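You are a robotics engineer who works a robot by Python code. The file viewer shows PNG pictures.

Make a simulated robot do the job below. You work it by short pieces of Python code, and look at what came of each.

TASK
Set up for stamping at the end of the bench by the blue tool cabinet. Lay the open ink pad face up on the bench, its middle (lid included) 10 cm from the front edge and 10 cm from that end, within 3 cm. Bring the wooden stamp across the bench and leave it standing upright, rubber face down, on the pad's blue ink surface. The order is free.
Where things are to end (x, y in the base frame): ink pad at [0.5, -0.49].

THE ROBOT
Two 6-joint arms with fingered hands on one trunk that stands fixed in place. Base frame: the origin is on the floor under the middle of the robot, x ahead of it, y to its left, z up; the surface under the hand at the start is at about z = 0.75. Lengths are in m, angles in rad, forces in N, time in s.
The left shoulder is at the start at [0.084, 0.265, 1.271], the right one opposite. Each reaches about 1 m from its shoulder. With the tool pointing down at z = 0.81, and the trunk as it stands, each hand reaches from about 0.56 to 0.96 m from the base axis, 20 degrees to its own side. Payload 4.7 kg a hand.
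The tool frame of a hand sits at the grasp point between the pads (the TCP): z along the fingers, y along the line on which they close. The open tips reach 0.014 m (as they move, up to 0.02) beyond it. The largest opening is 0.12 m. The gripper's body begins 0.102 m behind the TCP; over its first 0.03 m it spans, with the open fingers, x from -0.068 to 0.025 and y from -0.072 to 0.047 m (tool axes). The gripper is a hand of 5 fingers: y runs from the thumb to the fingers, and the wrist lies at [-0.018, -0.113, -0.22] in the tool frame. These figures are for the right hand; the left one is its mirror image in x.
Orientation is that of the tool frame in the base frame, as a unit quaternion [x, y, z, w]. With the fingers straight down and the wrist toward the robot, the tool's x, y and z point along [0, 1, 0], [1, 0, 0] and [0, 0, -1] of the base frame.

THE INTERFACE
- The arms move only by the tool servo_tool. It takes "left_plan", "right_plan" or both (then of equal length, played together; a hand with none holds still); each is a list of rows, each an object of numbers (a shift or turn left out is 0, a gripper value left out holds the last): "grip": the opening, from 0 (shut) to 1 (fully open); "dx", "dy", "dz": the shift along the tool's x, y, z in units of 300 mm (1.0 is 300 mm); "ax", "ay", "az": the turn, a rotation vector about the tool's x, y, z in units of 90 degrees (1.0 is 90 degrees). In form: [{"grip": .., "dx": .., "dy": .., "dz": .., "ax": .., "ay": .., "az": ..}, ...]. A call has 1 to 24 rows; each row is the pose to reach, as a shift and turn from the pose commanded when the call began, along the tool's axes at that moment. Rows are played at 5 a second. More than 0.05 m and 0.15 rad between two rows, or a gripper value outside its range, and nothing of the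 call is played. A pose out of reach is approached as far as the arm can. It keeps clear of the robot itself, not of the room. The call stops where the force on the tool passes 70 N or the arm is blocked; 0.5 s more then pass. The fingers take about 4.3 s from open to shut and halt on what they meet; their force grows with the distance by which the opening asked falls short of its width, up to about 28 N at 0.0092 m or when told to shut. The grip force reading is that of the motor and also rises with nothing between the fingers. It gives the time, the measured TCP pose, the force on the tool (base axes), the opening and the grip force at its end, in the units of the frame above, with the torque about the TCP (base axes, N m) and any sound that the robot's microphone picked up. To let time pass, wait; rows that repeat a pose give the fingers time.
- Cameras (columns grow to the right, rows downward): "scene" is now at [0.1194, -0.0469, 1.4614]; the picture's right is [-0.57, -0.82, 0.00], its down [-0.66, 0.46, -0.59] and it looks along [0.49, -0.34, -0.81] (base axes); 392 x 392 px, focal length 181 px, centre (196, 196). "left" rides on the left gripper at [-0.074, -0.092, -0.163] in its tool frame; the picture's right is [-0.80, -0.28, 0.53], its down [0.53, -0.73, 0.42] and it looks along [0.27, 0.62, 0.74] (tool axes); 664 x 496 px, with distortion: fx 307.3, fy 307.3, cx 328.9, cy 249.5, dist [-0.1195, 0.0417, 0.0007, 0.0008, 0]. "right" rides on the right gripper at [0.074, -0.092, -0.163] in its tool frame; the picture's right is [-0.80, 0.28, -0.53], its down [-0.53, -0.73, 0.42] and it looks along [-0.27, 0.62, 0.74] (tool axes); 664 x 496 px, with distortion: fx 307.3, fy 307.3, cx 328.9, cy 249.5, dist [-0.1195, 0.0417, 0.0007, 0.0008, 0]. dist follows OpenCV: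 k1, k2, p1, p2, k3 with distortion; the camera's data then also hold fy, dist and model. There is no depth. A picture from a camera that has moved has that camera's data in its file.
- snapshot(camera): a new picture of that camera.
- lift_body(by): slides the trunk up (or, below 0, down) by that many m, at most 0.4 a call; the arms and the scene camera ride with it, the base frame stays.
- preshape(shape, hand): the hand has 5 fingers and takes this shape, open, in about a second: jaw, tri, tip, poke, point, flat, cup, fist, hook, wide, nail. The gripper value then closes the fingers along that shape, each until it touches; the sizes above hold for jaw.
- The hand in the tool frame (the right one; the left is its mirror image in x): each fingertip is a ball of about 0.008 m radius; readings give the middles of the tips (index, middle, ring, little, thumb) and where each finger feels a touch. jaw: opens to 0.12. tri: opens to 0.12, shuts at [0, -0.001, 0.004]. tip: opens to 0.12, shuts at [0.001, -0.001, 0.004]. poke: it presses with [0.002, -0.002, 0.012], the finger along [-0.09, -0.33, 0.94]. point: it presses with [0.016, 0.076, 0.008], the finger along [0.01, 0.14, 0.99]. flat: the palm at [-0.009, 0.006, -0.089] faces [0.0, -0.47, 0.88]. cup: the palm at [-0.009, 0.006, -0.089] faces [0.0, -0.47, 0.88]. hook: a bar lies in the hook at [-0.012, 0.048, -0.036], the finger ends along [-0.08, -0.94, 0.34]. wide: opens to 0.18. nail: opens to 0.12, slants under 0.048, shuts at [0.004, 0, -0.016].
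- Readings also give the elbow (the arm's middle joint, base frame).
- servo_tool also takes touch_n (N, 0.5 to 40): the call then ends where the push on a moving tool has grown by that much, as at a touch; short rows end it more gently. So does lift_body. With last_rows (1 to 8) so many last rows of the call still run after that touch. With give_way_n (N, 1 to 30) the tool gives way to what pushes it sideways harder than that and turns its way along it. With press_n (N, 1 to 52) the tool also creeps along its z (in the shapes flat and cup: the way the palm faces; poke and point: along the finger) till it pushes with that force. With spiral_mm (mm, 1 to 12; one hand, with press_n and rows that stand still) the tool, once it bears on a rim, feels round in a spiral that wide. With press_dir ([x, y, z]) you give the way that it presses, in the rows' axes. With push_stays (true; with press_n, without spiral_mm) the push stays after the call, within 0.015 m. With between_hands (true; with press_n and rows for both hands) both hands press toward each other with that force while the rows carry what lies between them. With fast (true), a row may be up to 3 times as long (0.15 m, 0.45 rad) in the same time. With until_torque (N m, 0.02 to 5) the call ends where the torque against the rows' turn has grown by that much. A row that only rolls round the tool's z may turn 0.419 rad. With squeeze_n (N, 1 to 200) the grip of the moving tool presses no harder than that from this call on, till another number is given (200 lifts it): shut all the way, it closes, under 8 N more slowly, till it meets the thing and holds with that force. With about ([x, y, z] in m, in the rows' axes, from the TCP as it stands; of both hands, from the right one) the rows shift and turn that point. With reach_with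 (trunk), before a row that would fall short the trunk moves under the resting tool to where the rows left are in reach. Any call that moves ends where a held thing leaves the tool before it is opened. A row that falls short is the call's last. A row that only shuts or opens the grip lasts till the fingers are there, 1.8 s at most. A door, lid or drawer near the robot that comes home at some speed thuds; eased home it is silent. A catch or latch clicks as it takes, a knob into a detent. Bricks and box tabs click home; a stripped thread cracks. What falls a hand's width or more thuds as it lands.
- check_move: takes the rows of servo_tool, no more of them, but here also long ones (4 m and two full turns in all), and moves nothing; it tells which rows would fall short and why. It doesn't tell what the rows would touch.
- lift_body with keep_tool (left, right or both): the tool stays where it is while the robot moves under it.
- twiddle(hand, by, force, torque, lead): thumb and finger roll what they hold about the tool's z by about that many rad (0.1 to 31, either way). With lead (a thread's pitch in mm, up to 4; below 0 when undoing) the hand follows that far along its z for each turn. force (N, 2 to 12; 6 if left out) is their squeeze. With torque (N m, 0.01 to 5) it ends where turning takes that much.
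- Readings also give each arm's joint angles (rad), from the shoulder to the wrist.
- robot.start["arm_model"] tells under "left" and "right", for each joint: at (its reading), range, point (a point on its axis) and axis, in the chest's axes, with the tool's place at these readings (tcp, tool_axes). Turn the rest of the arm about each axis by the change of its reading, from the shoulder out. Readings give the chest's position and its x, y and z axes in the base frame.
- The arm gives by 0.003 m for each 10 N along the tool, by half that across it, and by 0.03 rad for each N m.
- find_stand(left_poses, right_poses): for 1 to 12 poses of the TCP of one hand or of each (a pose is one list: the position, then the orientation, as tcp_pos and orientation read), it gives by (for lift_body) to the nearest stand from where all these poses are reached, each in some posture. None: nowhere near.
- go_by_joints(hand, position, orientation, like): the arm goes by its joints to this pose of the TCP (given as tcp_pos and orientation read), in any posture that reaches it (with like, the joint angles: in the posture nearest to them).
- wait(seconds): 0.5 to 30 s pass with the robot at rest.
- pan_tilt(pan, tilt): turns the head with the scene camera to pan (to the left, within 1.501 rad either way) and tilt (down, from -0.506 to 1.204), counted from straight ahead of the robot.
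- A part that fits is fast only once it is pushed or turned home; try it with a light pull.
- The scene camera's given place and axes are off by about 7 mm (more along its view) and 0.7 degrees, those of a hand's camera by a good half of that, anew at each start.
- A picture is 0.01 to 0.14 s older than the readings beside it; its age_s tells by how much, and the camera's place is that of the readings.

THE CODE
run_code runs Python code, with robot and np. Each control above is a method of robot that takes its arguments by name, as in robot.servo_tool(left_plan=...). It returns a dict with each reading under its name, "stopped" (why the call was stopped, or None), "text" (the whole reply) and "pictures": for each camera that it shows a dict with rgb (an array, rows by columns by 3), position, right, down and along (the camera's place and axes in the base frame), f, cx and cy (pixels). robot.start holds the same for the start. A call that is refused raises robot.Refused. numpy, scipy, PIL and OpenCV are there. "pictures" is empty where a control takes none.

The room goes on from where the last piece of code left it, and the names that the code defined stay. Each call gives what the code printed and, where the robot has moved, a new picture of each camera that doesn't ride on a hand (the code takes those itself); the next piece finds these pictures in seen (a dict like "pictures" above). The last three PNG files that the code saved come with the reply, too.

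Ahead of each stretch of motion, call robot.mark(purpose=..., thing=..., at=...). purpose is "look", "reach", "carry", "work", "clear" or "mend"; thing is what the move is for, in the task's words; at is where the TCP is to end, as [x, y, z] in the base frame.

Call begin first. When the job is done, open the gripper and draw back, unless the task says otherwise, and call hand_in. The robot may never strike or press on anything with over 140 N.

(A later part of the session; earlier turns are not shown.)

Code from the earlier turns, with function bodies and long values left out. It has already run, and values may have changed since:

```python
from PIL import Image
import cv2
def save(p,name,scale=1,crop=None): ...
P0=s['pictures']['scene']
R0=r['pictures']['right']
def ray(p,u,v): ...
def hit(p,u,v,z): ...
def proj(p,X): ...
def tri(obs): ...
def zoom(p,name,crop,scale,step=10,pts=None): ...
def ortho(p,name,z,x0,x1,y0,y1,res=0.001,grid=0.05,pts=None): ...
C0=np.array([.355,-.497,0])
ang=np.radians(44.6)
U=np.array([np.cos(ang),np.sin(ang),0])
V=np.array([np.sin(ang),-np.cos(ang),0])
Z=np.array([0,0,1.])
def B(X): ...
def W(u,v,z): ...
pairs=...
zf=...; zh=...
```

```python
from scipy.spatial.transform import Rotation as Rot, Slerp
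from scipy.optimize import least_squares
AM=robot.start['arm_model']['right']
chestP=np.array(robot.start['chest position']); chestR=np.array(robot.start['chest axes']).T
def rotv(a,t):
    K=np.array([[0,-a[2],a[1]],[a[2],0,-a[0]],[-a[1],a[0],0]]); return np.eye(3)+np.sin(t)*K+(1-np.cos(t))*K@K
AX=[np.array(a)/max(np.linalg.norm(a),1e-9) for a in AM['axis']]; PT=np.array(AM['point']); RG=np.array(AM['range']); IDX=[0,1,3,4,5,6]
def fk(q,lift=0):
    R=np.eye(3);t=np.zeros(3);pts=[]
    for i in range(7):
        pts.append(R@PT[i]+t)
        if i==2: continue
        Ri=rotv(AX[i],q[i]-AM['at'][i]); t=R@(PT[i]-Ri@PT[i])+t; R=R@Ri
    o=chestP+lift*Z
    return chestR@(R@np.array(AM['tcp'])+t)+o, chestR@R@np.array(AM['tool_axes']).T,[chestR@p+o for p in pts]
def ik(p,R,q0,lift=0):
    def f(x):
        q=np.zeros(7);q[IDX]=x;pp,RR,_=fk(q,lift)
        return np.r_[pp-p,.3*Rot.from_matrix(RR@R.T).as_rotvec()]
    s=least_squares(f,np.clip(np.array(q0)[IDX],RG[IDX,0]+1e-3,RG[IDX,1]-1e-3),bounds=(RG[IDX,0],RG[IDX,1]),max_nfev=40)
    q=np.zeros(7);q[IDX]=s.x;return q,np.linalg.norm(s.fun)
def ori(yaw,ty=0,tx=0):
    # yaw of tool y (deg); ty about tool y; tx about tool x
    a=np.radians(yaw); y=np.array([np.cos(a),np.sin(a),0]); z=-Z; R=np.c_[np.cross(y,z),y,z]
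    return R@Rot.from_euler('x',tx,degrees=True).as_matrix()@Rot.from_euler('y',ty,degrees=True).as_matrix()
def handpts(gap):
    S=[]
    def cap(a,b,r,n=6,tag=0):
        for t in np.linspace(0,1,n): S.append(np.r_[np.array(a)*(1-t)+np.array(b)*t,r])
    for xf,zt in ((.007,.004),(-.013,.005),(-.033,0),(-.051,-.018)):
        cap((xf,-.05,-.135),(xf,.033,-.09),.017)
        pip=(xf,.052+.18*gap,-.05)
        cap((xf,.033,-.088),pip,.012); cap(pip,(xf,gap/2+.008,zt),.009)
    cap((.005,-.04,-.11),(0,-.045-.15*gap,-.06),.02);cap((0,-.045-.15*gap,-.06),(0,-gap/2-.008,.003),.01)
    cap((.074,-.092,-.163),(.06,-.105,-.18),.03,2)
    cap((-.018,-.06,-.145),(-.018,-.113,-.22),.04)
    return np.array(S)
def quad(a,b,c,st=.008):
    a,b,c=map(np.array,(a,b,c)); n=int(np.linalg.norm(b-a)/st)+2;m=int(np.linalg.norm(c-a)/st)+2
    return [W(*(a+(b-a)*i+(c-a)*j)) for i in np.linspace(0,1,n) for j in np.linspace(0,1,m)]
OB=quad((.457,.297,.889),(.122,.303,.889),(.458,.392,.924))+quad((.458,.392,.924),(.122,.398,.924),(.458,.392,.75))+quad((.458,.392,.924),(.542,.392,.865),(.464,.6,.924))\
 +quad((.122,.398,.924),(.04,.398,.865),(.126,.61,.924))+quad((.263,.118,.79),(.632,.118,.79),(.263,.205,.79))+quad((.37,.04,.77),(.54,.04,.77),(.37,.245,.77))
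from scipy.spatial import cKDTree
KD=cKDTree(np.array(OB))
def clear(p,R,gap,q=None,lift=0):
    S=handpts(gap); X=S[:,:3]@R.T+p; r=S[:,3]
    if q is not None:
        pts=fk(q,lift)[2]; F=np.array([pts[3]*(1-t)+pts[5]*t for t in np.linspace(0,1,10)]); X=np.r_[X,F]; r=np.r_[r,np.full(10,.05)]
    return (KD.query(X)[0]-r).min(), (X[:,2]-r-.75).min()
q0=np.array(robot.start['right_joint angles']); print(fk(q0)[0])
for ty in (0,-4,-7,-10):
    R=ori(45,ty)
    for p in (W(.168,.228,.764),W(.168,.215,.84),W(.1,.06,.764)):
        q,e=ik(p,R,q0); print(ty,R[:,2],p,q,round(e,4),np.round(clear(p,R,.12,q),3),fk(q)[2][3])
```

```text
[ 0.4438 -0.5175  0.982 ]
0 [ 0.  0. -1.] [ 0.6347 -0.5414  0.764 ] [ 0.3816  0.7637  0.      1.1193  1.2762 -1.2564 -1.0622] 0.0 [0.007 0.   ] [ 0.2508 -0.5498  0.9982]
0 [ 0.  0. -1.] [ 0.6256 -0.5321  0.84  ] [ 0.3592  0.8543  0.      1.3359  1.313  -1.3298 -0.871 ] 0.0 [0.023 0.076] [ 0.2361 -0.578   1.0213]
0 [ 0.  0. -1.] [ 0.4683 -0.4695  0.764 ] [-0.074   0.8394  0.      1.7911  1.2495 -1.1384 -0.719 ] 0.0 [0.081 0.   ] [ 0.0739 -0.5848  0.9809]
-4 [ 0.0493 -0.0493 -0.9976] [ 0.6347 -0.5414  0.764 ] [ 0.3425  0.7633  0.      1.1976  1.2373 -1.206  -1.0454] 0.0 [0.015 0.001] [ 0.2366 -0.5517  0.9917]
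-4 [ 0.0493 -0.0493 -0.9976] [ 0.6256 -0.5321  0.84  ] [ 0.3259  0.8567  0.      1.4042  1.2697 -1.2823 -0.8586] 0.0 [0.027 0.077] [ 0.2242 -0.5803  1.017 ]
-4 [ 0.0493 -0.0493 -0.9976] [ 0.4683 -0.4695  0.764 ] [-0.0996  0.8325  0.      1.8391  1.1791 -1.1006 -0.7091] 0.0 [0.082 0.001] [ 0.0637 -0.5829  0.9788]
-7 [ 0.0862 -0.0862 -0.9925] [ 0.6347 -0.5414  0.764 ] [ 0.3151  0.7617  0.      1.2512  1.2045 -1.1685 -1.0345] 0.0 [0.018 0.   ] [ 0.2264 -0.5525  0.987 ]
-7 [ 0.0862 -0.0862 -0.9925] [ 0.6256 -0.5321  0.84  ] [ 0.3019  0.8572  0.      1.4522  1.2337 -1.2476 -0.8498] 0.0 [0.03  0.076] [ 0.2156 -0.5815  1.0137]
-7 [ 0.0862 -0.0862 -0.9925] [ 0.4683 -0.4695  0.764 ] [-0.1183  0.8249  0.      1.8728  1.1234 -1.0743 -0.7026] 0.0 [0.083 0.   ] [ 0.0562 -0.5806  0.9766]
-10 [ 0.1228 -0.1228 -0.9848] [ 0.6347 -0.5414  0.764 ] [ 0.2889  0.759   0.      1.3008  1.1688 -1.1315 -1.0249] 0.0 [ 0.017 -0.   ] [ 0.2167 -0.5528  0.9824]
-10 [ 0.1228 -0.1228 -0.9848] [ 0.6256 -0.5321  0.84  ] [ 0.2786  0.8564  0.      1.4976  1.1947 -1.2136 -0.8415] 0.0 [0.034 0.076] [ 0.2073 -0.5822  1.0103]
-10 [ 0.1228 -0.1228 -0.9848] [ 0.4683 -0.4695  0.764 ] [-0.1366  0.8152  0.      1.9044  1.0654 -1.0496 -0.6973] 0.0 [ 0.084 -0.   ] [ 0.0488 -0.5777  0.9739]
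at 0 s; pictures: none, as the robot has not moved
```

```python
print('cabinet foot',B(hit(R0,262,403,0)),B(hit(P0,243,218,0)))
K0=np.array([.927,-.353,.808])
res=[]
for yaw in range(-120,61,15):
  for ty in (-60,-45,-30,-15,0,15,30,45,60):
    for tx in (-30,-15,0,15):
        R=ori(yaw,ty,tx); p=K0-R@np.array([-.002,0,.003])
        c,ct=clear(p,R,.06)
        if c<.012 or ct<.01: continue
        for lift in (0,-.1,-.2):
            q,e=ik(p,R,[.8,.4,0,1.,0,-1.,0],lift)
            if e<1e-3:
                res.append((yaw,ty,tx,lift,round(clear(p,R,.06,q,lift)[0],3),round(ct,3),np.round(R[:,2],2),np.round(q,2))); break
for r_ in res: print(*r_)
```

```text
cabinet foot [-0.0984  0.3649  0.    ] [-0.1255  0.4019  0.    ]
-105 45 0 -0.1 0.015 0.029 [ 0.68 -0.18 -0.71] [ 1.05  0.12  0.    0.58 -0.73 -1.31  2.4 ]
-105 45 15 0 0.014 0.02 [ 0.73 -0.01 -0.68] [ 1.06  0.15  0.    0.29 -0.56 -0.99  2.62]
-105 60 -15 -0.1 0.014 0.028 [ 0.8  -0.35 -0.48] [ 1.    0.05  0.    0.44 -1.22 -1.2   2.7 ]
-90 60 -15 0 0.014 0.028 [ 0.87 -0.13 -0.48] [ 0.94  0.08  0.    0.24 -1.45 -0.85  2.98]
-90 60 0 0 0.016 0.017 [ 0.87  0.   -0.5 ] [ 0.81  0.11  0.    0.61 -1.   -0.82  2.66]
-30 -30 -30 -0.2 0.019 0.028 [ 0.13 -0.65 -0.75] [ 1.12  0.11  0.    0.64 -0.98 -1.23  0.83]
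-30 -30 -15 -0.2 0.023 0.037 [-0.06 -0.55 -0.84] [ 1.36  0.16  0.    0.22 -0.73 -1.19  0.77]
-30 -15 -30 -0.1 0.012 0.029 [ 0.29 -0.47 -0.84] [ 0.93  0.12  0.    0.79 -0.85 -1.02  0.94]
-30 -15 -15 -0.1 0.018 0.038 [ 0.09 -0.35 -0.93] [ 1.07  0.18  0.    0.6  -0.55 -1.1   0.76]
-15 -45 -15 -0.2 0.025 0.037 [-0.01 -0.73 -0.68] [ 1.2   0.12  0.    0.52 -0.86 -1.2   0.45]
-15 -30 -30 -0.1 0.02 0.028 [ 0.29 -0.6  -0.75] [ 0.9   0.11  0.    0.8  -0.94 -0.94  0.74]
-15 -30 -15 -0.1 0.025 0.037 [ 0.09 -0.54 -0.84] [ 1.05  0.15  0.    0.62 -0.66 -1.04  0.52]
-15 -30 0 -0.2 0.019 0.044 [-0.13 -0.48 -0.87] [ 1.37  0.23  0.    0.27 -0.4  -1.16  0.3 ]
-15 -15 -30 0 0.015 0.029 [ 0.4  -0.37 -0.84] [ 0.81  0.15  0.    0.7  -0.84 -0.63  0.93]
-15 -15 -15 0 0.022 0.038 [ 0.17 -0.31 -0.93] [ 0.97  0.19  0.    0.51 -0.48 -0.75  0.63]
-15 -15 0 -0.1 0.013 0.046 [-0.07 -0.25 -0.97] [ 1.22  0.27  0.    0.34 -0.16 -1.01  0.34]
0 -45 -15 -0.1 0.028 0.037 [ 0.18 -0.71 -0.68] [ 0.95  0.12  0.    0.74 -0.8  -0.94  0.3 ]
0 -45 0 -0.1 0.035 0.042 [ 0.   -0.71 -0.71] [ 1.17  0.15  0.    0.36 -0.65 -0.97  0.18]
0 -30 -30 0 0.022 0.028 [ 0.43 -0.5  -0.75] [ 0.79  0.14  0.    0.7  -0.98 -0.55  0.8 ]
0 -30 -15 0 0.029 0.037 [ 0.22 -0.5  -0.84] [ 0.92  0.16  0.    0.56 -0.61 -0.69  0.42]
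0 -30 0 -0.1 0.027 0.044 [ 0.   -0.5  -0.87] [ 1.12  0.22  0.    0.55 -0.29 -1.03  0.05]
0 -15 -15 0 0.021 0.038 [ 0.25 -0.26 -0.93] [ 0.87  0.24  0.    0.68 -0.13 -0.66  0.18]
0 -15 0 -0.1 0.013 0.046 [ 0.   -0.26 -0.97] [ 1.1   0.3   0.    0.58  0.04 -1.04  0.  ]
15 -60 15 -0.1 0.031 0.031 [ 0.1  -0.87 -0.48] [ 1.13  0.12  0.    0.41 -0.68 -0.94 -0.27]
15 -45 -15 0 0.029 0.037 [ 0.36 -0.64 -0.68] [ 0.83  0.14  0.    0.66 -0.77 -0.57  0.25]
15 -45 0 0 0.04 0.042 [ 0.18 -0.68 -0.71] [ 1.03  0.15  0.    0.35 -0.61 -0.65  0.05]
15 -45 15 -0.1 0.046 0.032 [ 0.01 -0.73 -0.68] [ 1.28  0.19  0.    0.17 -0.39 -0.88 -0.27]
15 -30 -30 0 0.024 0.028 [ 0.55 -0.37 -0.75] [ 0.71  0.21  0.    0.83 -0.45 -0.33  0.25]
15 -30 -15 0 0.034 0.037 [ 0.35 -0.42 -0.84] [ 0.82  0.22  0.    0.75 -0.2  -0.59 -0.08]
15 -30 0 0 0.038 0.044 [ 0.13 -0.48 -0.87] [ 1.05  0.22  0.    0.37 -0.14 -0.67 -0.19]
15 -30 15 -0.2 0.036 0.034 [-0.09 -0.54 -0.84] [ 1.41  0.29  0.    0.2  -0.03 -1.09 -0.41]
15 -15 -15 0 0.018 0.038 [ 0.31 -0.19 -0.93] [ 0.85  0.3   0.    0.69  0.32 -0.6  -0.34]
15 -15 0 -0.1 0.022 0.046 [ 0.07 -0.25 -0.97] [ 1.07  0.34  0.    0.63  0.27 -1.02 -0.33]
30 -60 15 0 0.031 0.031 [ 0.32 -0.81 -0.48] [ 0.98  0.13  0.    0.42 -0.64 -0.62 -0.41]
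30 -45 -15 0 0.027 0.037 [ 0.51 -0.52 -0.68] [ 0.74  0.21  0.    0.82 -0.22 -0.42 -0.34]
30 -45 0 0 0.047 0.042 [ 0.35 -0.61 -0.71] [ 0.86  0.2   0.    0.69 -0.19 -0.62 -0.5 ]
30 -45 15 -0.1 0.043 0.032 [ 0.2  -0.7  -0.68] [ 1.03  0.22  0.    0.71 -0.15 -1.03 -0.69]
30 -30 -30 0 0.016 0.028 [ 0.62 -0.22 -0.75] [ 0.69  0.29  0.    0.81  0.71 -0.26 -0.9 ]
30 -30 -15 0 0.03 0.037 [ 0.44 -0.32 -0.84] [ 0.79  0.29  0.    0.77  0.35 -0.53 -0.66]
30 -30 0 0 0.032 0.044 [ 0.25 -0.43 -0.87] [ 0.96  0.27  0.    0.54  0.21 -0.69 -0.66]
30 -30 15 -0.1 0.028 0.034 [ 0.06 -0.55 -0.84] [ 1.21  0.29  0.    0.35  0.11 -0.99 -0.69]
30 -15 -15 0 0.016 0.038 [ 0.35 -0.1  -0.93] [ 0.91  0.36  0.    0.54  0.85 -0.62 -0.96]
30 -15 0 -0.1 0.015 0.046 [ 0.13 -0.22 -0.97] [ 1.08  0.38  0.    0.57  0.52 -1.   -0.7 ]
45 -60 15 0 0.028 0.031 [ 0.52 -0.7  -0.48] [ 0.82  0.18  0.    0.73 -0.19 -0.58 -0.99]
45 -45 -15 0 0.026 0.037 [ 0.63 -0.37 -0.68] [ 0.72  0.29  0.    0.82  0.6  -0.39 -1.18]
45 -45 0 0 0.038 0.042 [ 0.5  -0.5  -0.71] [ 0.81  0.26  0.    0.77  0.28 -0.6  -1.04]
45 -45 15 0 0.031 0.032 [ 0.37 -0.63 -0.68] [ 0.95  0.23  0.    0.56  0.08 -0.72 -1.02]
45 -30 -15 0 0.025 0.037 [ 0.51 -0.2  -0.84] [ 0.83  0.35  0.    0.65  0.94 -0.58 -1.32]
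45 -30 0 0 0.021 0.044 [ 0.35 -0.35 -0.87] [ 0.96  0.32  0.    0.51  0.59 -0.7  -1.16]
45 -30 15 -0.1 0.017 0.034 [ 0.2  -0.51 -0.84] [ 1.13  0.32  0.    0.53  0.31 -1.05 -1.01]
60 -60 15 0 0.022 0.031 [ 0.69 -0.55 -0.48] [ 0.76  0.25  0.    0.82  0.34 -0.57 -1.56]
60 -45 -15 0 0.026 0.037 [ 0.7  -0.2  -0.68] [ 0.77  0.36  0.    0.67  1.31 -0.54 -1.92]
60 -45 0 0 0.027 0.042 [ 0.61 -0.35 -0.71] [ 0.81  0.33  0.    0.71  0.78 -0.64 -1.6 ]
60 -45 15 0 0.02 0.032 [ 0.52 -0.51 -0.68] [ 0.9   0.28  0.    0.63  0.43 -0.75 -1.47]
at 0 s; pictures: none, as the robot has not moved
```

```python
from scipy.interpolate import PchipInterpolator
last=robot.start
def pose(r=None):
    r=r or last; return np.array(r['right_tcp_pos']),Rot.from_quat(r['right_orientation']).as_matrix()
def path(wps,step=.035,astep=.11,start=None,nmin=3):
    p0,R0_=start or pose(); ps=np.array([p0]+[w[0] for w in wps]); Rs=[R0_]+[w[1] for w in wps]
    rv=np.array([Rot.from_matrix(R0_.T@R).as_rotvec() for R in Rs])
    d=np.maximum(np.linalg.norm(np.diff(ps,axis=0),axis=1)/step,np.linalg.norm(np.diff(rv,axis=0),axis=1)/astep)+1e-6
    s=np.r_[0,np.cumsum(d)]; n=max(nmin,int(np.ceil(s[-1]))+2)
    w=np.minimum(1,np.minimum(np.arange(n)+1,n-np.arange(n))/3.); ss=np.cumsum(w)/w.sum()*s[-1]
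    P=PchipInterpolator(s,ps)(ss); RV=PchipInterpolator(s,rv)(ss)
    return [(p,R0_@Rot.from_rotvec(r_).as_matrix()) for p,r_ in zip(P,RV)]
def rows(pl,grip=None,start=None):
    p0,R0_=start or pose(); out=[]
    for i,(p,R) in enumerate(pl):
        d=R0_.T@(p-p0)/.3; a=Rot.from_matrix(R0_.T@R).as_rotvec()/(np.pi/2)
        r_=dict(zip(('dx','dy','dz','ax','ay','az'),map(float,np.r_[d,a])))
        if grip is not None: r_['grip']=float(grip[i] if hasattr(grip,'__len__') else grip)
        out.append(r_)
    return out
def run(rs,**k):
    global last
    last=robot.servo_tool(right_plan=rs,**k)
    print('\n'.join(l for l in last['text'].split('\n') if not l.startswith('left_') and not l.startswith('head'))); return last
def snap(c='right'): return robot.snapshot(camera=c)['pictures'][c]
Rp=ori(45,-6); pre=W(.168,.218,.825)
pl=path([(W(.155,.19,.89),ori(38,-5)),(pre,Rp)])
print(len(pl),[round(clear(p,R,.12)[0],3) for p,R in pl])
ck=robot.check_move(right_plan=rows(pl)); print(ck['text'])
```

```text
11 [np.float64(0.166), np.float64(0.152), np.float64(0.134), np.float64(0.116), np.float64(0.098), np.float64(0.08), np.float64(0.062), np.float64(0.046), np.float64(0.035), np.float64(0.029), np.float64(0.027)]
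every row is in reach
right fingertips at the last pose, as now bent (base frame): [[0.67, -0.481, 0.822], [0.684, -0.495, 0.824], [0.699, -0.508, 0.831], [0.708, -0.52, 0.854], [0.578, -0.583, 0.824]]
at 0 s; pictures: scene
```

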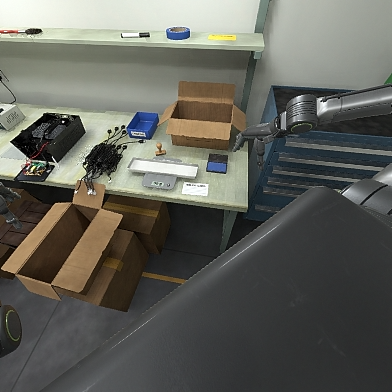

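```python
robot.mark(purpose='reach',thing='ink pad',at=[float(x) for x in W(.168,.228,.764)])
run(rows(pl,1.0))
R1=snap(); P1=snap('scene'); save(R1,'a.png',1.5); zoom(P1,'b.png',(140,90,290,220),6)
print({k:v for k,v in R1.items() if k!='rgb'})
```

```text
time: 3.4
right_tcp_pos: [0.6269, -0.5337, 0.827]
right_orientation: [0.383, 0.922, -0.019, 0.051]
right_contact_force: [0.1, 0.4, -0.5]
right_torque: [0.03, 0.02, 0.02]
right_finger_gap: 0.1196
right_grasp_force: 0.1
right_shape: jaw
right_fingertips: [[0.007, 0.0681, 0.0039], [-0.0132, 0.0673, 0.0056], [-0.0331, 0.0697, -0.0002], [-0.0505, 0.0667, -0.022], [-0.0002, -0.0684, 0.0035]]
right_joint angles: [0.295, 0.848, 0.0, 1.435, 1.243, -1.237, -0.866]
right_elbow: [0.2114, -0.5796, 1.0119]
right joints allow a turn about the tool's z of: [2.443, -1.222]
trunk travel left (down, up): [-0.743, 0.197]
chest position: [0.0052, -0.0013, 1.266]
chest axes: [[1.0, 0.0, -0.0041], [0.0, 1.0, 0.0013], [0.0041, -0.0013, 1.0]]
{'position': array([ 0.4969, -0.5348,  0.9803]), 'right': array([ 0.7208, -0.3304,  0.6093]), 'down': array([-0.1113, -0.9229, -0.3687]), 'along': array([ 0.6842,  0.1979, -0.702 ]), 'f': 307.3, 'cx': 328.9, 'cy': 249.5, 'fy': 307.3, 'dist': array([-0.1195,  0.0417,  0.0007,  0.0008,  0.    ]), 'model': 'radial', 'age_s': 0.025}
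at 3 s; pictures: scene, a.png, b.png
```

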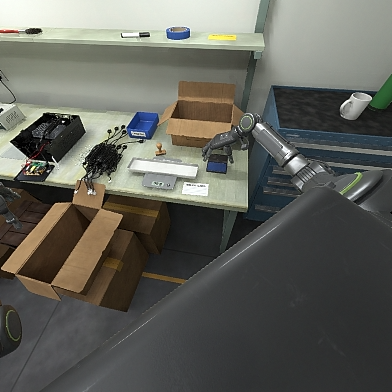

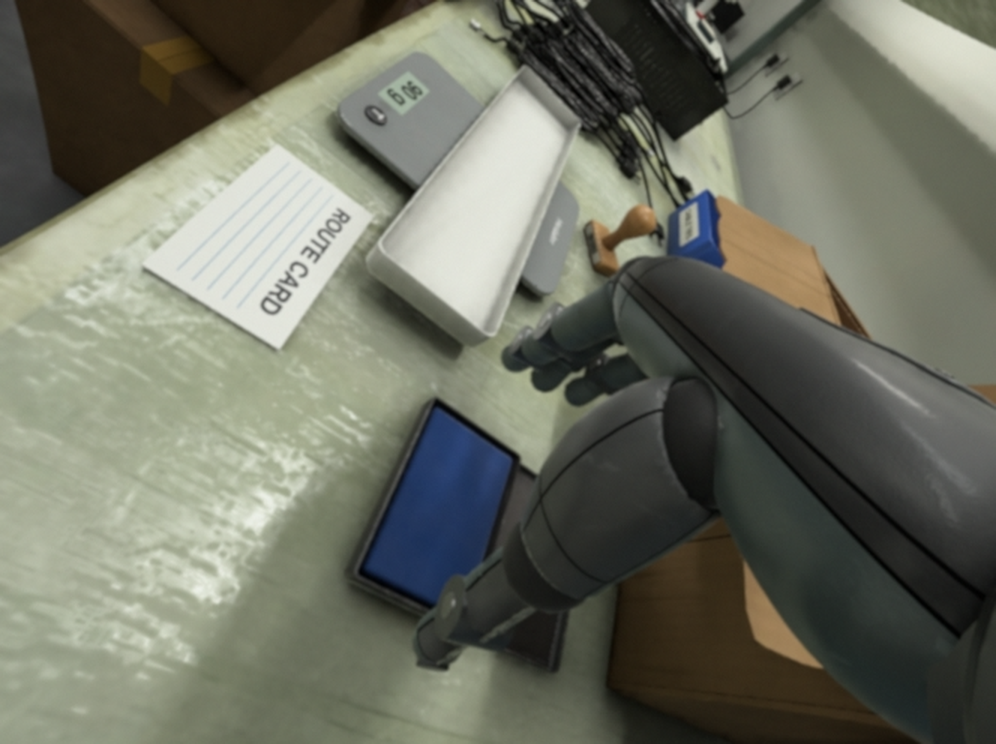

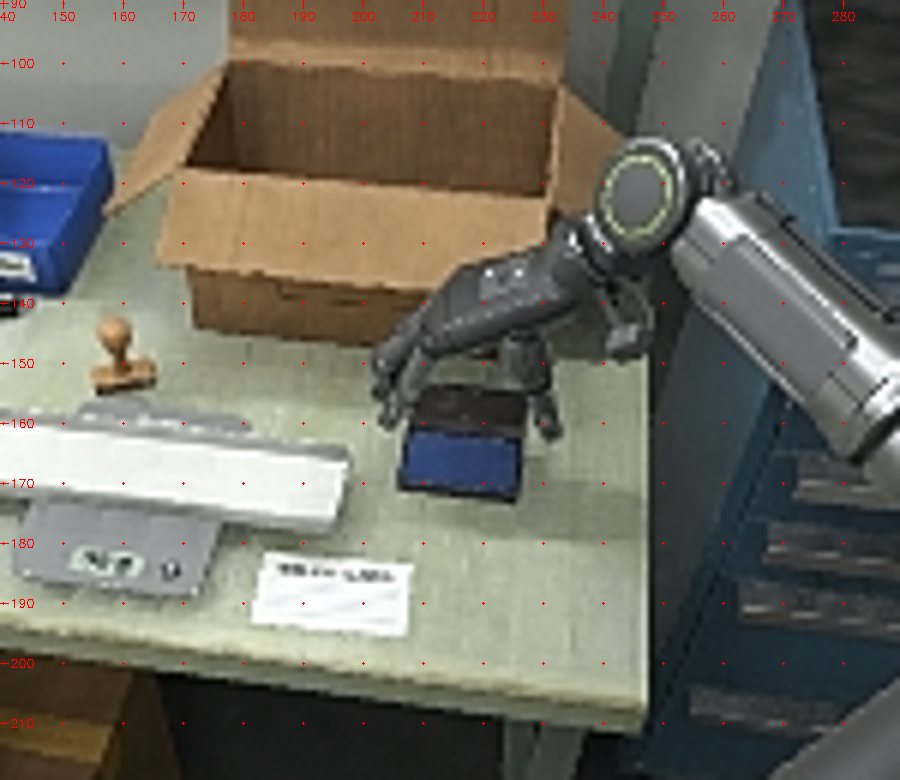

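```python
p,R=pose(); tips=[p+R@np.array(t) for t in last['right_fingertips']]
zoom(R1,'a.png',(220,220,400,460),4,20,pts=tips)
zoom(R1,'b.png',(380,115,490,195),9)
ortho(R1,'c.png',.764,.54,.8,-.7,-.44,res=.0003,grid=.02)
```

```text
at 3 s; pictures: a.png, b.png, c.png
```

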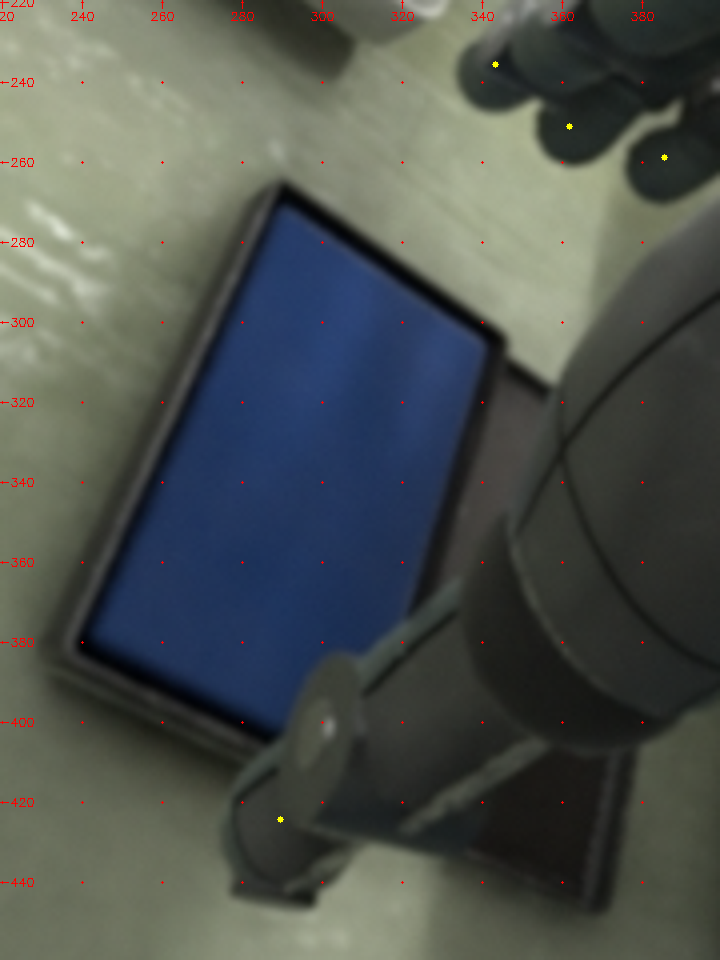

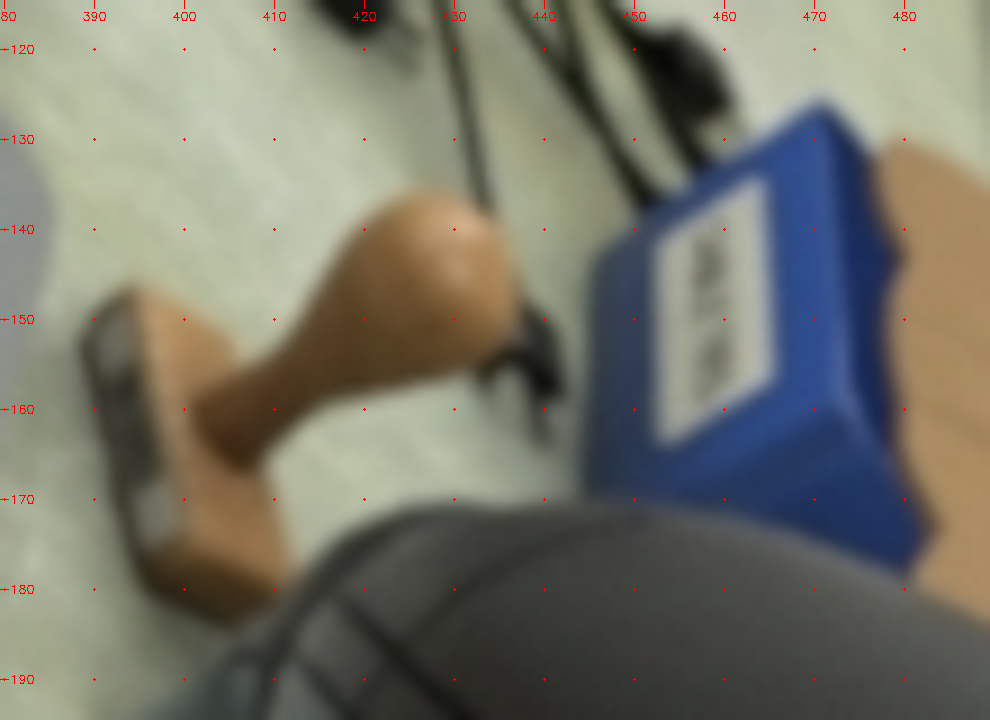

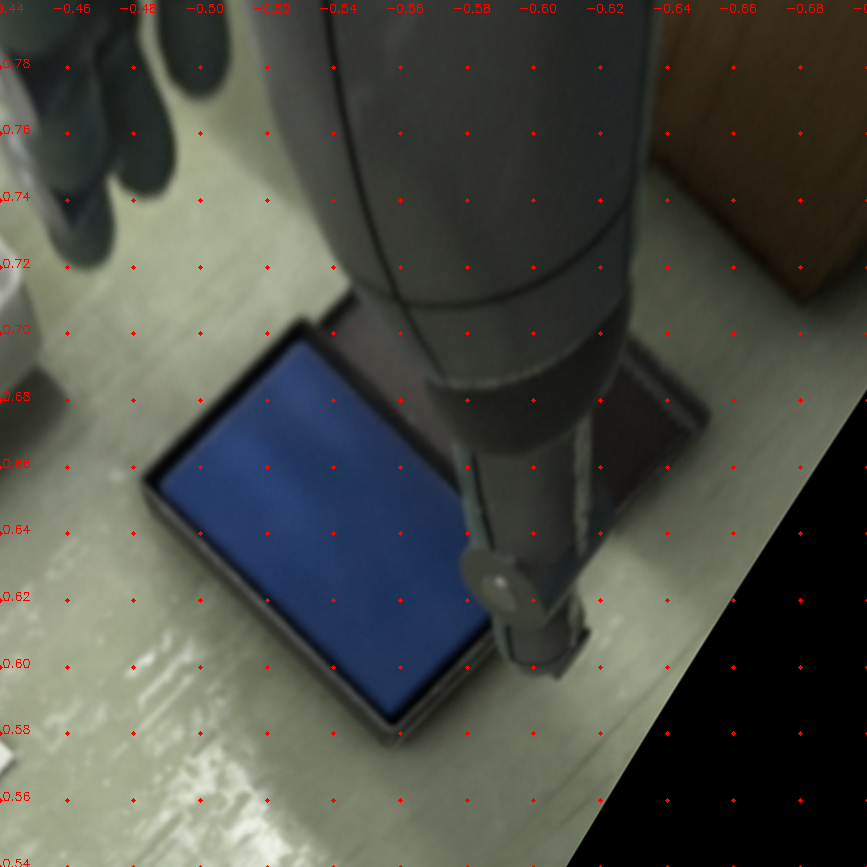

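```python
pairs={'blue FL':((277.5,226),(290,270.5)),'blue FR':((299.3,284.7),(242,378.5)),'blue BL':((309,222.3),(341.5,305.5)),
'rim FL':((275,223.3),(289.5,264.7)),'rim BL':((311,219.8),(346.7,303.7)),'rim FR':((298,287.5),(235.5,382)),'bot FR':((295,290.5),(231,387.5)),'lid BR':((363.3,270.5),(372,447.5)),
'knob':((284,80.5),(427,146.5)),'neck':((275.5,97.5),(404.5,163)),'flap':((314,63.5),(475.5,131)),
'card FR':((253/1.5,390/1.5),(144/1.5,267/1.5)),'card BR':((335/1.5,374/1.5),(279/1.5,349/1.5)),'card BL':((297/1.5,264/1.5),(373/1.5,215/1.5))}
for k,(a,b) in pairs.items():
    X,e=tri([(R0,*a),(R1,*b)]); print(k,X,round(e[0],4),B(X),B(hit(R1,*b,.765)))
print([B(t) for t in tips],B(p))
```

```text
blue FL [ 0.651  -0.4882  0.7671] 0.0008 [0.2169 0.2016 0.7671] [0.2192 0.2028 0.765 ]
blue FR [ 0.5853 -0.5579  0.7617] 0.0016 [0.1212 0.2051 0.7617] [0.1221 0.204  0.765 ]
blue BL [ 0.692  -0.5303  0.7694] 0.001 [0.2166 0.2604 0.7694] [0.2205 0.2642 0.765 ]
rim FL [ 0.653  -0.4829  0.7666] 0.0006 [0.2221 0.1992 0.7666] [0.2238 0.2001 0.765 ]
rim BL [ 0.6942 -0.5304  0.7747] 0.0009 [0.2181 0.262  0.7747] [0.2256 0.2693 0.765 ]
rim FR [ 0.5812 -0.5585  0.7593] 0.0013 [0.1179 0.2027 0.7593] [0.1181 0.2007 0.765 ]
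bot FR [ 0.5852 -0.5625  0.739 ] 0.0004 [0.1179 0.2083 0.739 ] [0.1136 0.1994 0.765 ]
lid BR [ 0.8555 -0.7729  0.5482] 0.0004 [0.1627 0.5479 0.5482] [0.1185 0.3363 0.765 ]
knob [ 0.9198 -0.3548  0.8141] 0.0004 [0.5019 0.2953 0.8141] [0.6291 0.3459 0.765 ]
neck [ 0.9221 -0.3549  0.7698] 0.0002 [0.5036 0.297  0.7698] [0.513  0.3006 0.765 ]
flap [ 0.8894 -0.3894  0.8908] 0.0011 [0.456  0.2986 0.8908] [0.985  0.5351 0.765 ]
card FR [ 0.5227 -0.389   0.7479] 0.0009 [0.1953 0.0409 0.7479] [0.1874 0.0472 0.765 ]
card BR [ 0.5775 -0.439   0.7496] 0.0016 [0.1992 0.1149 0.7496] [0.1925 0.1161 0.765 ]
card BL [ 0.6575 -0.3484  0.7558] 0.0013 [0.3197 0.1066 0.7558] [0.3114 0.1079 0.765 ]
[array([0.2359, 0.2102, 0.8226]), array([0.2352, 0.2304, 0.8231]), array([0.2377, 0.2496, 0.8311]), array([0.2347, 0.2645, 0.8546]), array([0.0994, 0.218 , 0.8233])] [0.1678 0.217  0.827 ]
at 3 s; pictures: none, as the robot has not moved
```

```python
g=W(.1705,.231,.7645)
robot.mark(purpose='reach',thing='ink pad',at=[float(x) for x in g])
cmd=(pre,Rp)
off=pose()[0]-pre; print(off)
pl=path([(W(.1705,.229,.785),Rp),(g,Rp)],step=.015)
run(rows(pl,1.0),touch_n=4)
print(B(pose()[0]))
R2=snap(); p,R=pose(); tips=[p+R@np.array(t) for t in last['right_fingertips']]; print([B(t) for t in tips])
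zoom(R2,'a.png',(200,180,450,480),3,20,pts=tips); zoom(snap('scene'),'b.png',(140,90,290,220),6)
```

```text
[-0.0008  0.0006  0.002 ]
time: 6.5
right_tcp_pos: [0.6375, -0.5424, 0.7648]
right_orientation: [0.383, 0.922, -0.021, 0.047]
right_contact_force: [0.0, 0.0, -0.1]
right_torque: [0.0, -0.02, -0.01]
right_finger_gap: 0.1196
right_grasp_force: 0.1
right_shape: jaw
right_fingertips: [[0.007, 0.0681, 0.0039], [-0.0132, 0.0673, 0.0056], [-0.0331, 0.0697, -0.0002], [-0.0505, 0.0667, -0.022], [-0.0002, -0.0684, 0.0035]]
right_joint angles: [0.325, 0.768, 0.0, 1.25, 1.211, -1.187, -1.023]
right_elbow: [0.2288, -0.5542, 0.9902]
right joints allow a turn about the tool's z of: [2.967, -1.396]
trunk travel left (down, up): [-0.743, 0.197]
chest position: [0.0053, -0.0013, 1.266]
chest axes: [[1.0, 0.0, -0.0042], [0.0, 1.0, 0.0012], [0.0042, -0.0012, 1.0]]
[0.1693 0.2307 0.7648]
[array([0.2373, 0.2238, 0.76  ]), array([0.2366, 0.2441, 0.7604]), array([0.2391, 0.2633, 0.7682]), array([0.2363, 0.2783, 0.7917]), array([0.1009, 0.2316, 0.7615])]
at 6 s; pictures: scene, a.png, b.png
```

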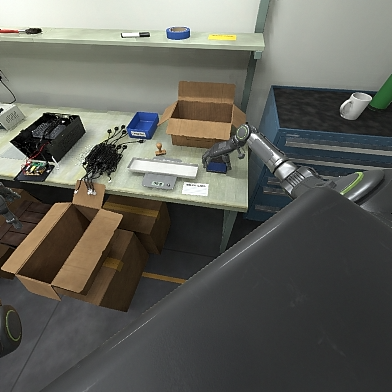

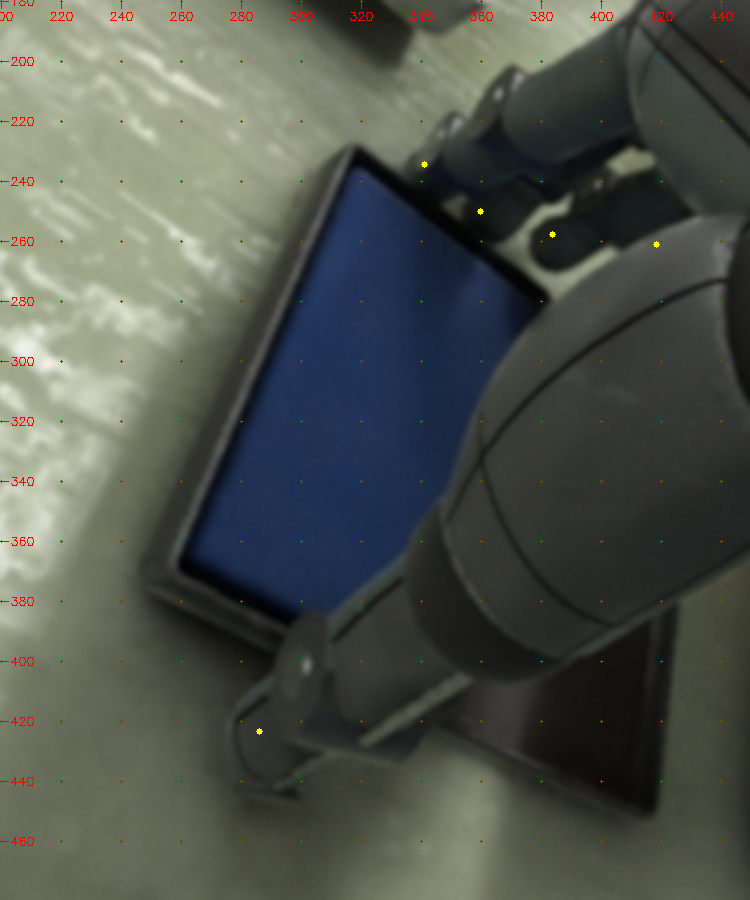

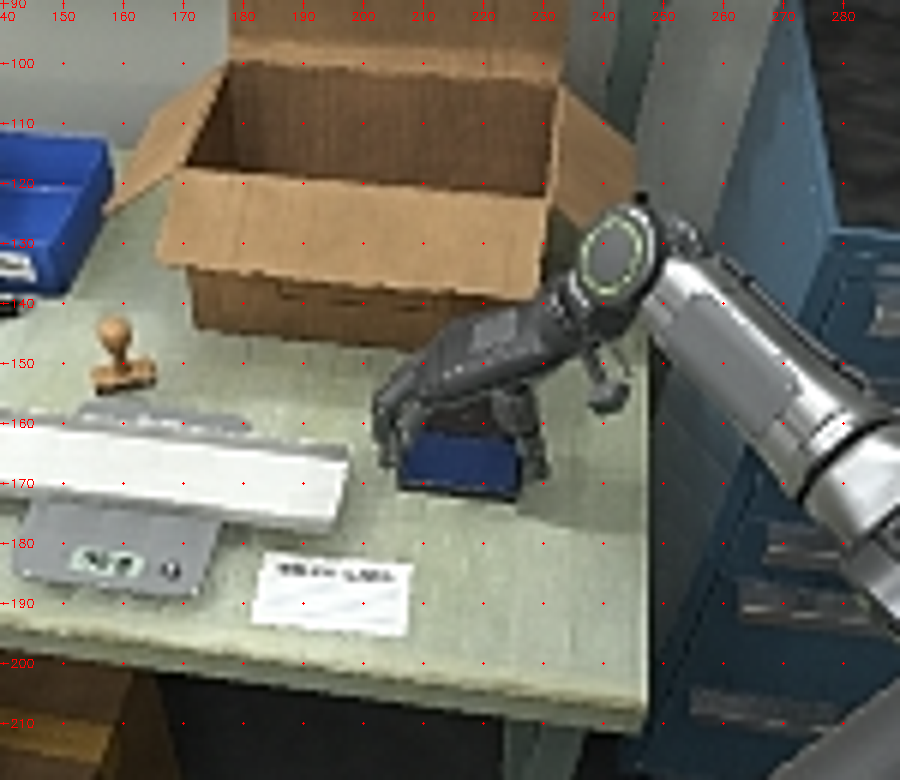

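```python
run([{'grip':.8},{'grip':.8},{'grip':.8}],squeeze_n=14)
R3=snap(); p,R=pose(); tips=[p+R@np.array(t) for t in last['right_fingertips']]; print([B(t) for t in tips])
zoom(R3,'a.png',(200,180,450,480),3,20,pts=tips)
```

```text
time: 7.8
right_tcp_pos: [0.6375, -0.5426, 0.7646]
right_orientation: [0.383, 0.922, -0.022, 0.046]
right_contact_force: [1.1, -1.1, 0.6]
right_mean force: [0.17, -0.09, -0.21]
right_torque: [-0.03, -0.01, 0.01]
right_finger_gap: 0.1064
right_grasp_force: 14.3
right_shape: jaw
right_fingertips: [[0.0069, 0.0616, 0.0049], [-0.0125, 0.061, 0.0047], [-0.0335, 0.0615, -0.0004], [-0.0508, 0.0582, -0.0172], [0.0007, -0.062, 0.0042]]
right_touch: [[0.0082, 0.0548, -0.0004], [-0.0132, 0.0546, 0.0036], [-0.0329, 0.0557, 0.0015], -, [0.001, -0.0552, -0.0006]]
right_joint angles: [0.325, 0.768, 0.0, 1.25, 1.211, -1.187, -1.023]
right_elbow: [0.2288, -0.5542, 0.9902]
right joints allow a turn about the tool's z of: [2.967, -1.396]
trunk travel left (down, up): [-0.743, 0.197]
chest position: [0.0054, -0.0013, 1.266]
chest axes: [[1.0, 0.0, -0.0043], [0.0, 1.0, 0.0013], [0.0043, -0.0013, 1.0]]
[array([0.2307, 0.2242, 0.7587]), array([0.2302, 0.2435, 0.7609]), array([0.2308, 0.2638, 0.7681]), array([0.2277, 0.2793, 0.7866]), array([0.1071, 0.2308, 0.7607])]
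at 8 s; pictures: scene, a.png
```

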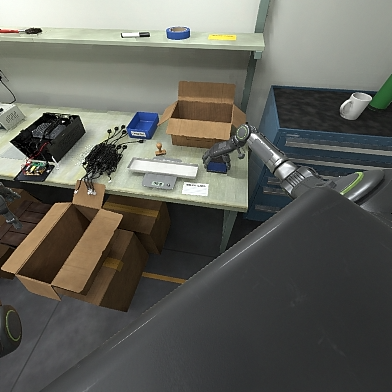

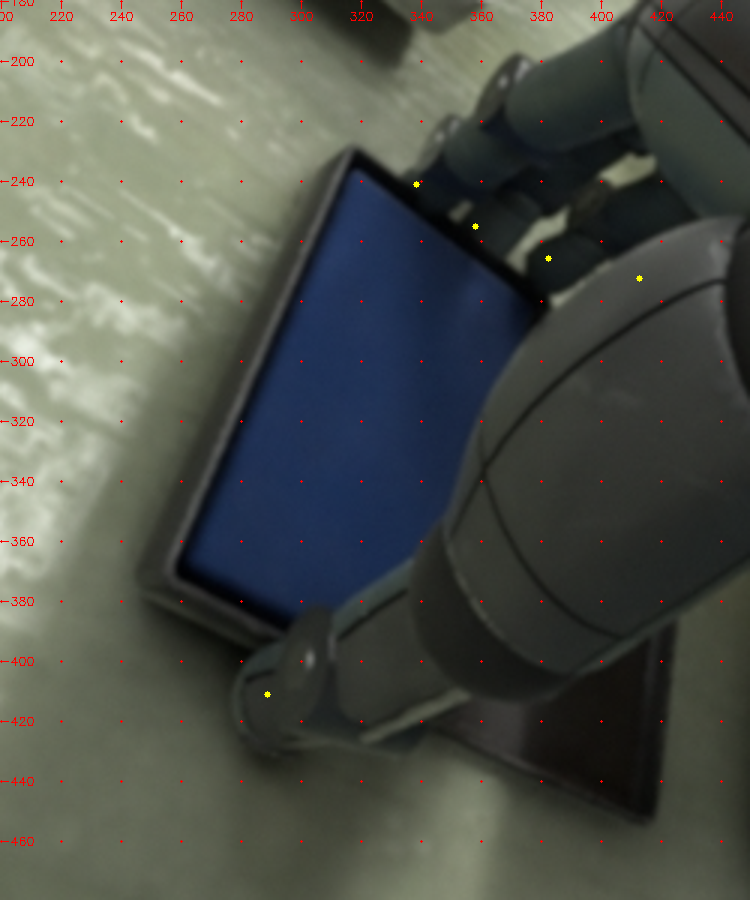

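```python
pg,Rg=pose(); zg=pg[2]
tgt=W(.104,.059,zg)
robot.mark(purpose='carry',thing='ink pad',at=[float(x) for x in tgt])
pl=path([(W(.168,.224,zg+.018),Rg),(W(.14,.15,zg+.032),Rg),(W(.107,.068,zg+.024),Rg),(W(.104,.059,zg+.012),Rg)],step=.02)
print(len(pl),min(clear(p,R,.11)[0] for p,R in pl))
run(rows(pl))
R4=snap(); p,R=pose(); print(B(p)); save(R4,'a.png',1.5); zoom(snap('scene'),'b.png',(140,110,290,240),6)
```

```text
13 0.016638955255286532
time: 9.9
right_tcp_pos: [0.5307, -0.4922, 0.7958]
right_orientation: [0.383, 0.922, -0.023, 0.05]
right_contact_force: [-0.6, -0.1, -0.5]
right_torque: [-0.01, -0.01, 0.0]
right_finger_gap: 0.0964
right_grasp_force: 0.1
right_shape: jaw
right_fingertips: [[0.0072, 0.0571, 0.0046], [-0.0134, 0.0555, 0.0046], [-0.0335, 0.0569, 0.0002], [-0.0508, 0.0557, -0.0162], [-0.0004, -0.0568, 0.0033]]
right_joint angles: [0.04, 0.862, 0.0, 1.751, 1.192, -1.152, -0.714]
right_elbow: [0.1216, -0.5892, 0.9894]
right joints allow a turn about the tool's z of: [2.269, -1.222]
trunk travel left (down, up): [-0.743, 0.197]
chest position: [0.0034, -0.0022, 1.2674]
chest axes: [[1.0, 0.0001, -0.0033], [-0.0001, 1.0, 0.0012], [0.0033, -0.0012, 1.0]]
stopped in row 9 (right hand): the held thing left the tool; the commanded pose is now the measured one
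[0.1285 0.12   0.7958]
at 10 s; pictures: scene, a.png, b.png
```

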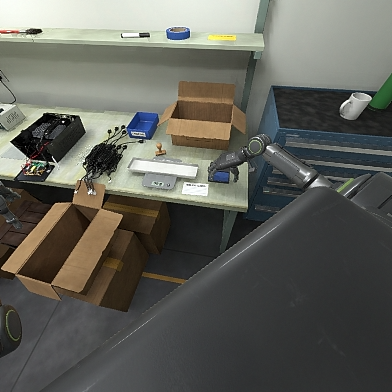

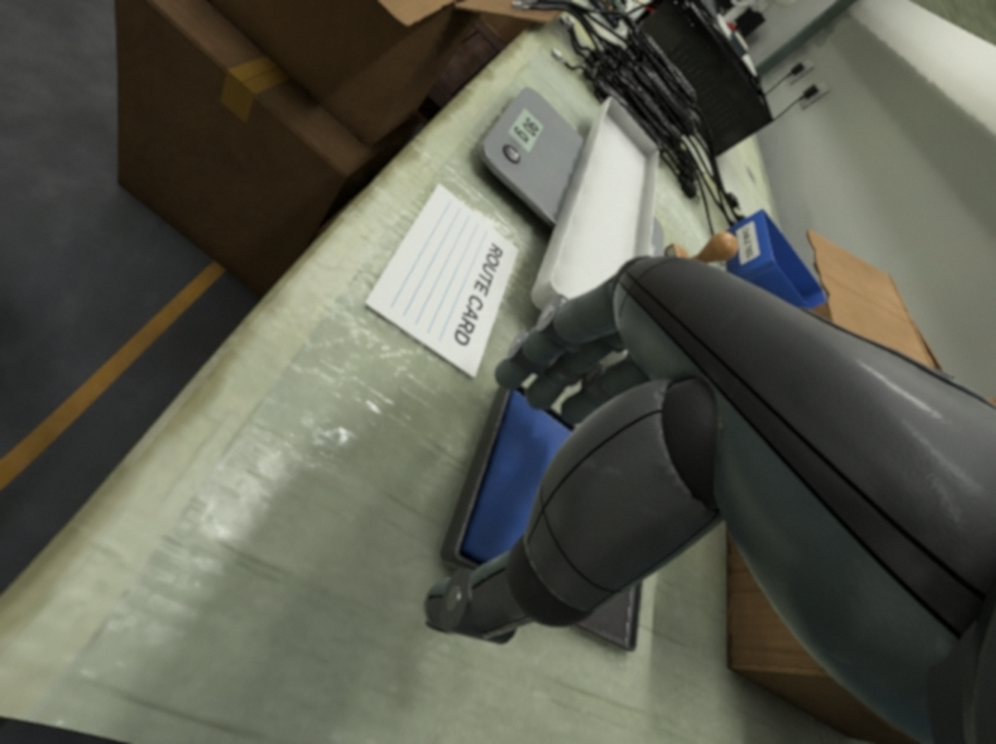

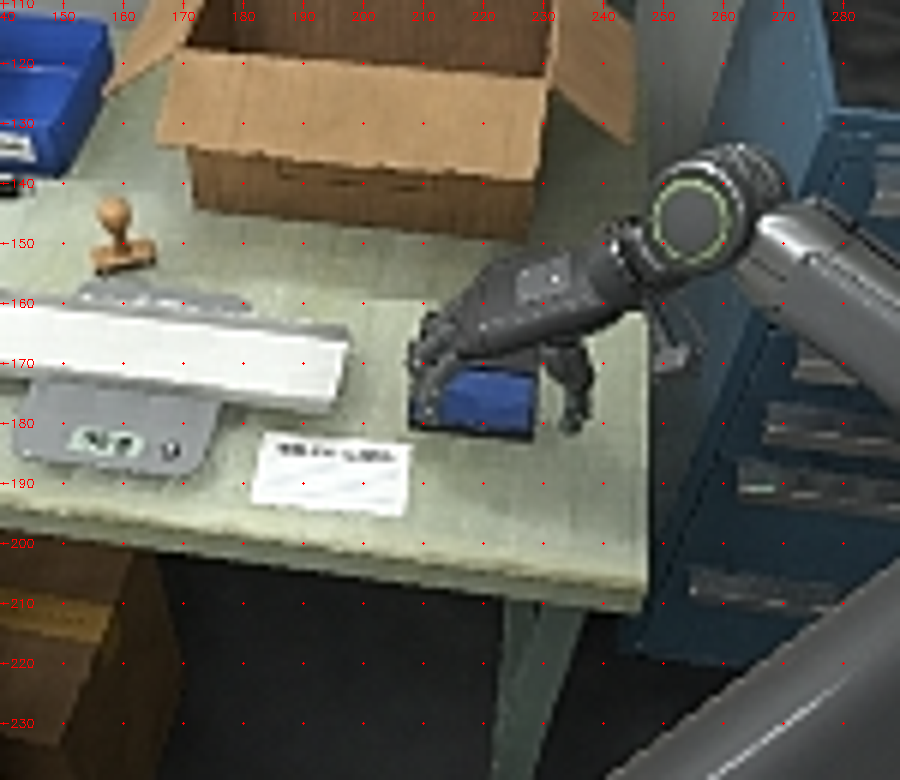

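```python
P4=snap('scene')
zoom(R4,'a.png',(270,230,450,450),4,20)
ortho(R4,'b.png',.765,.42,.74,-.68,-.36,res=.0004,grid=.02,pts=[(.5,-.49)])
zoom(P4,'c.png',(195,155,250,200),16,5)
```

```text
at 10 s; pictures: a.png, b.png, c.png
```

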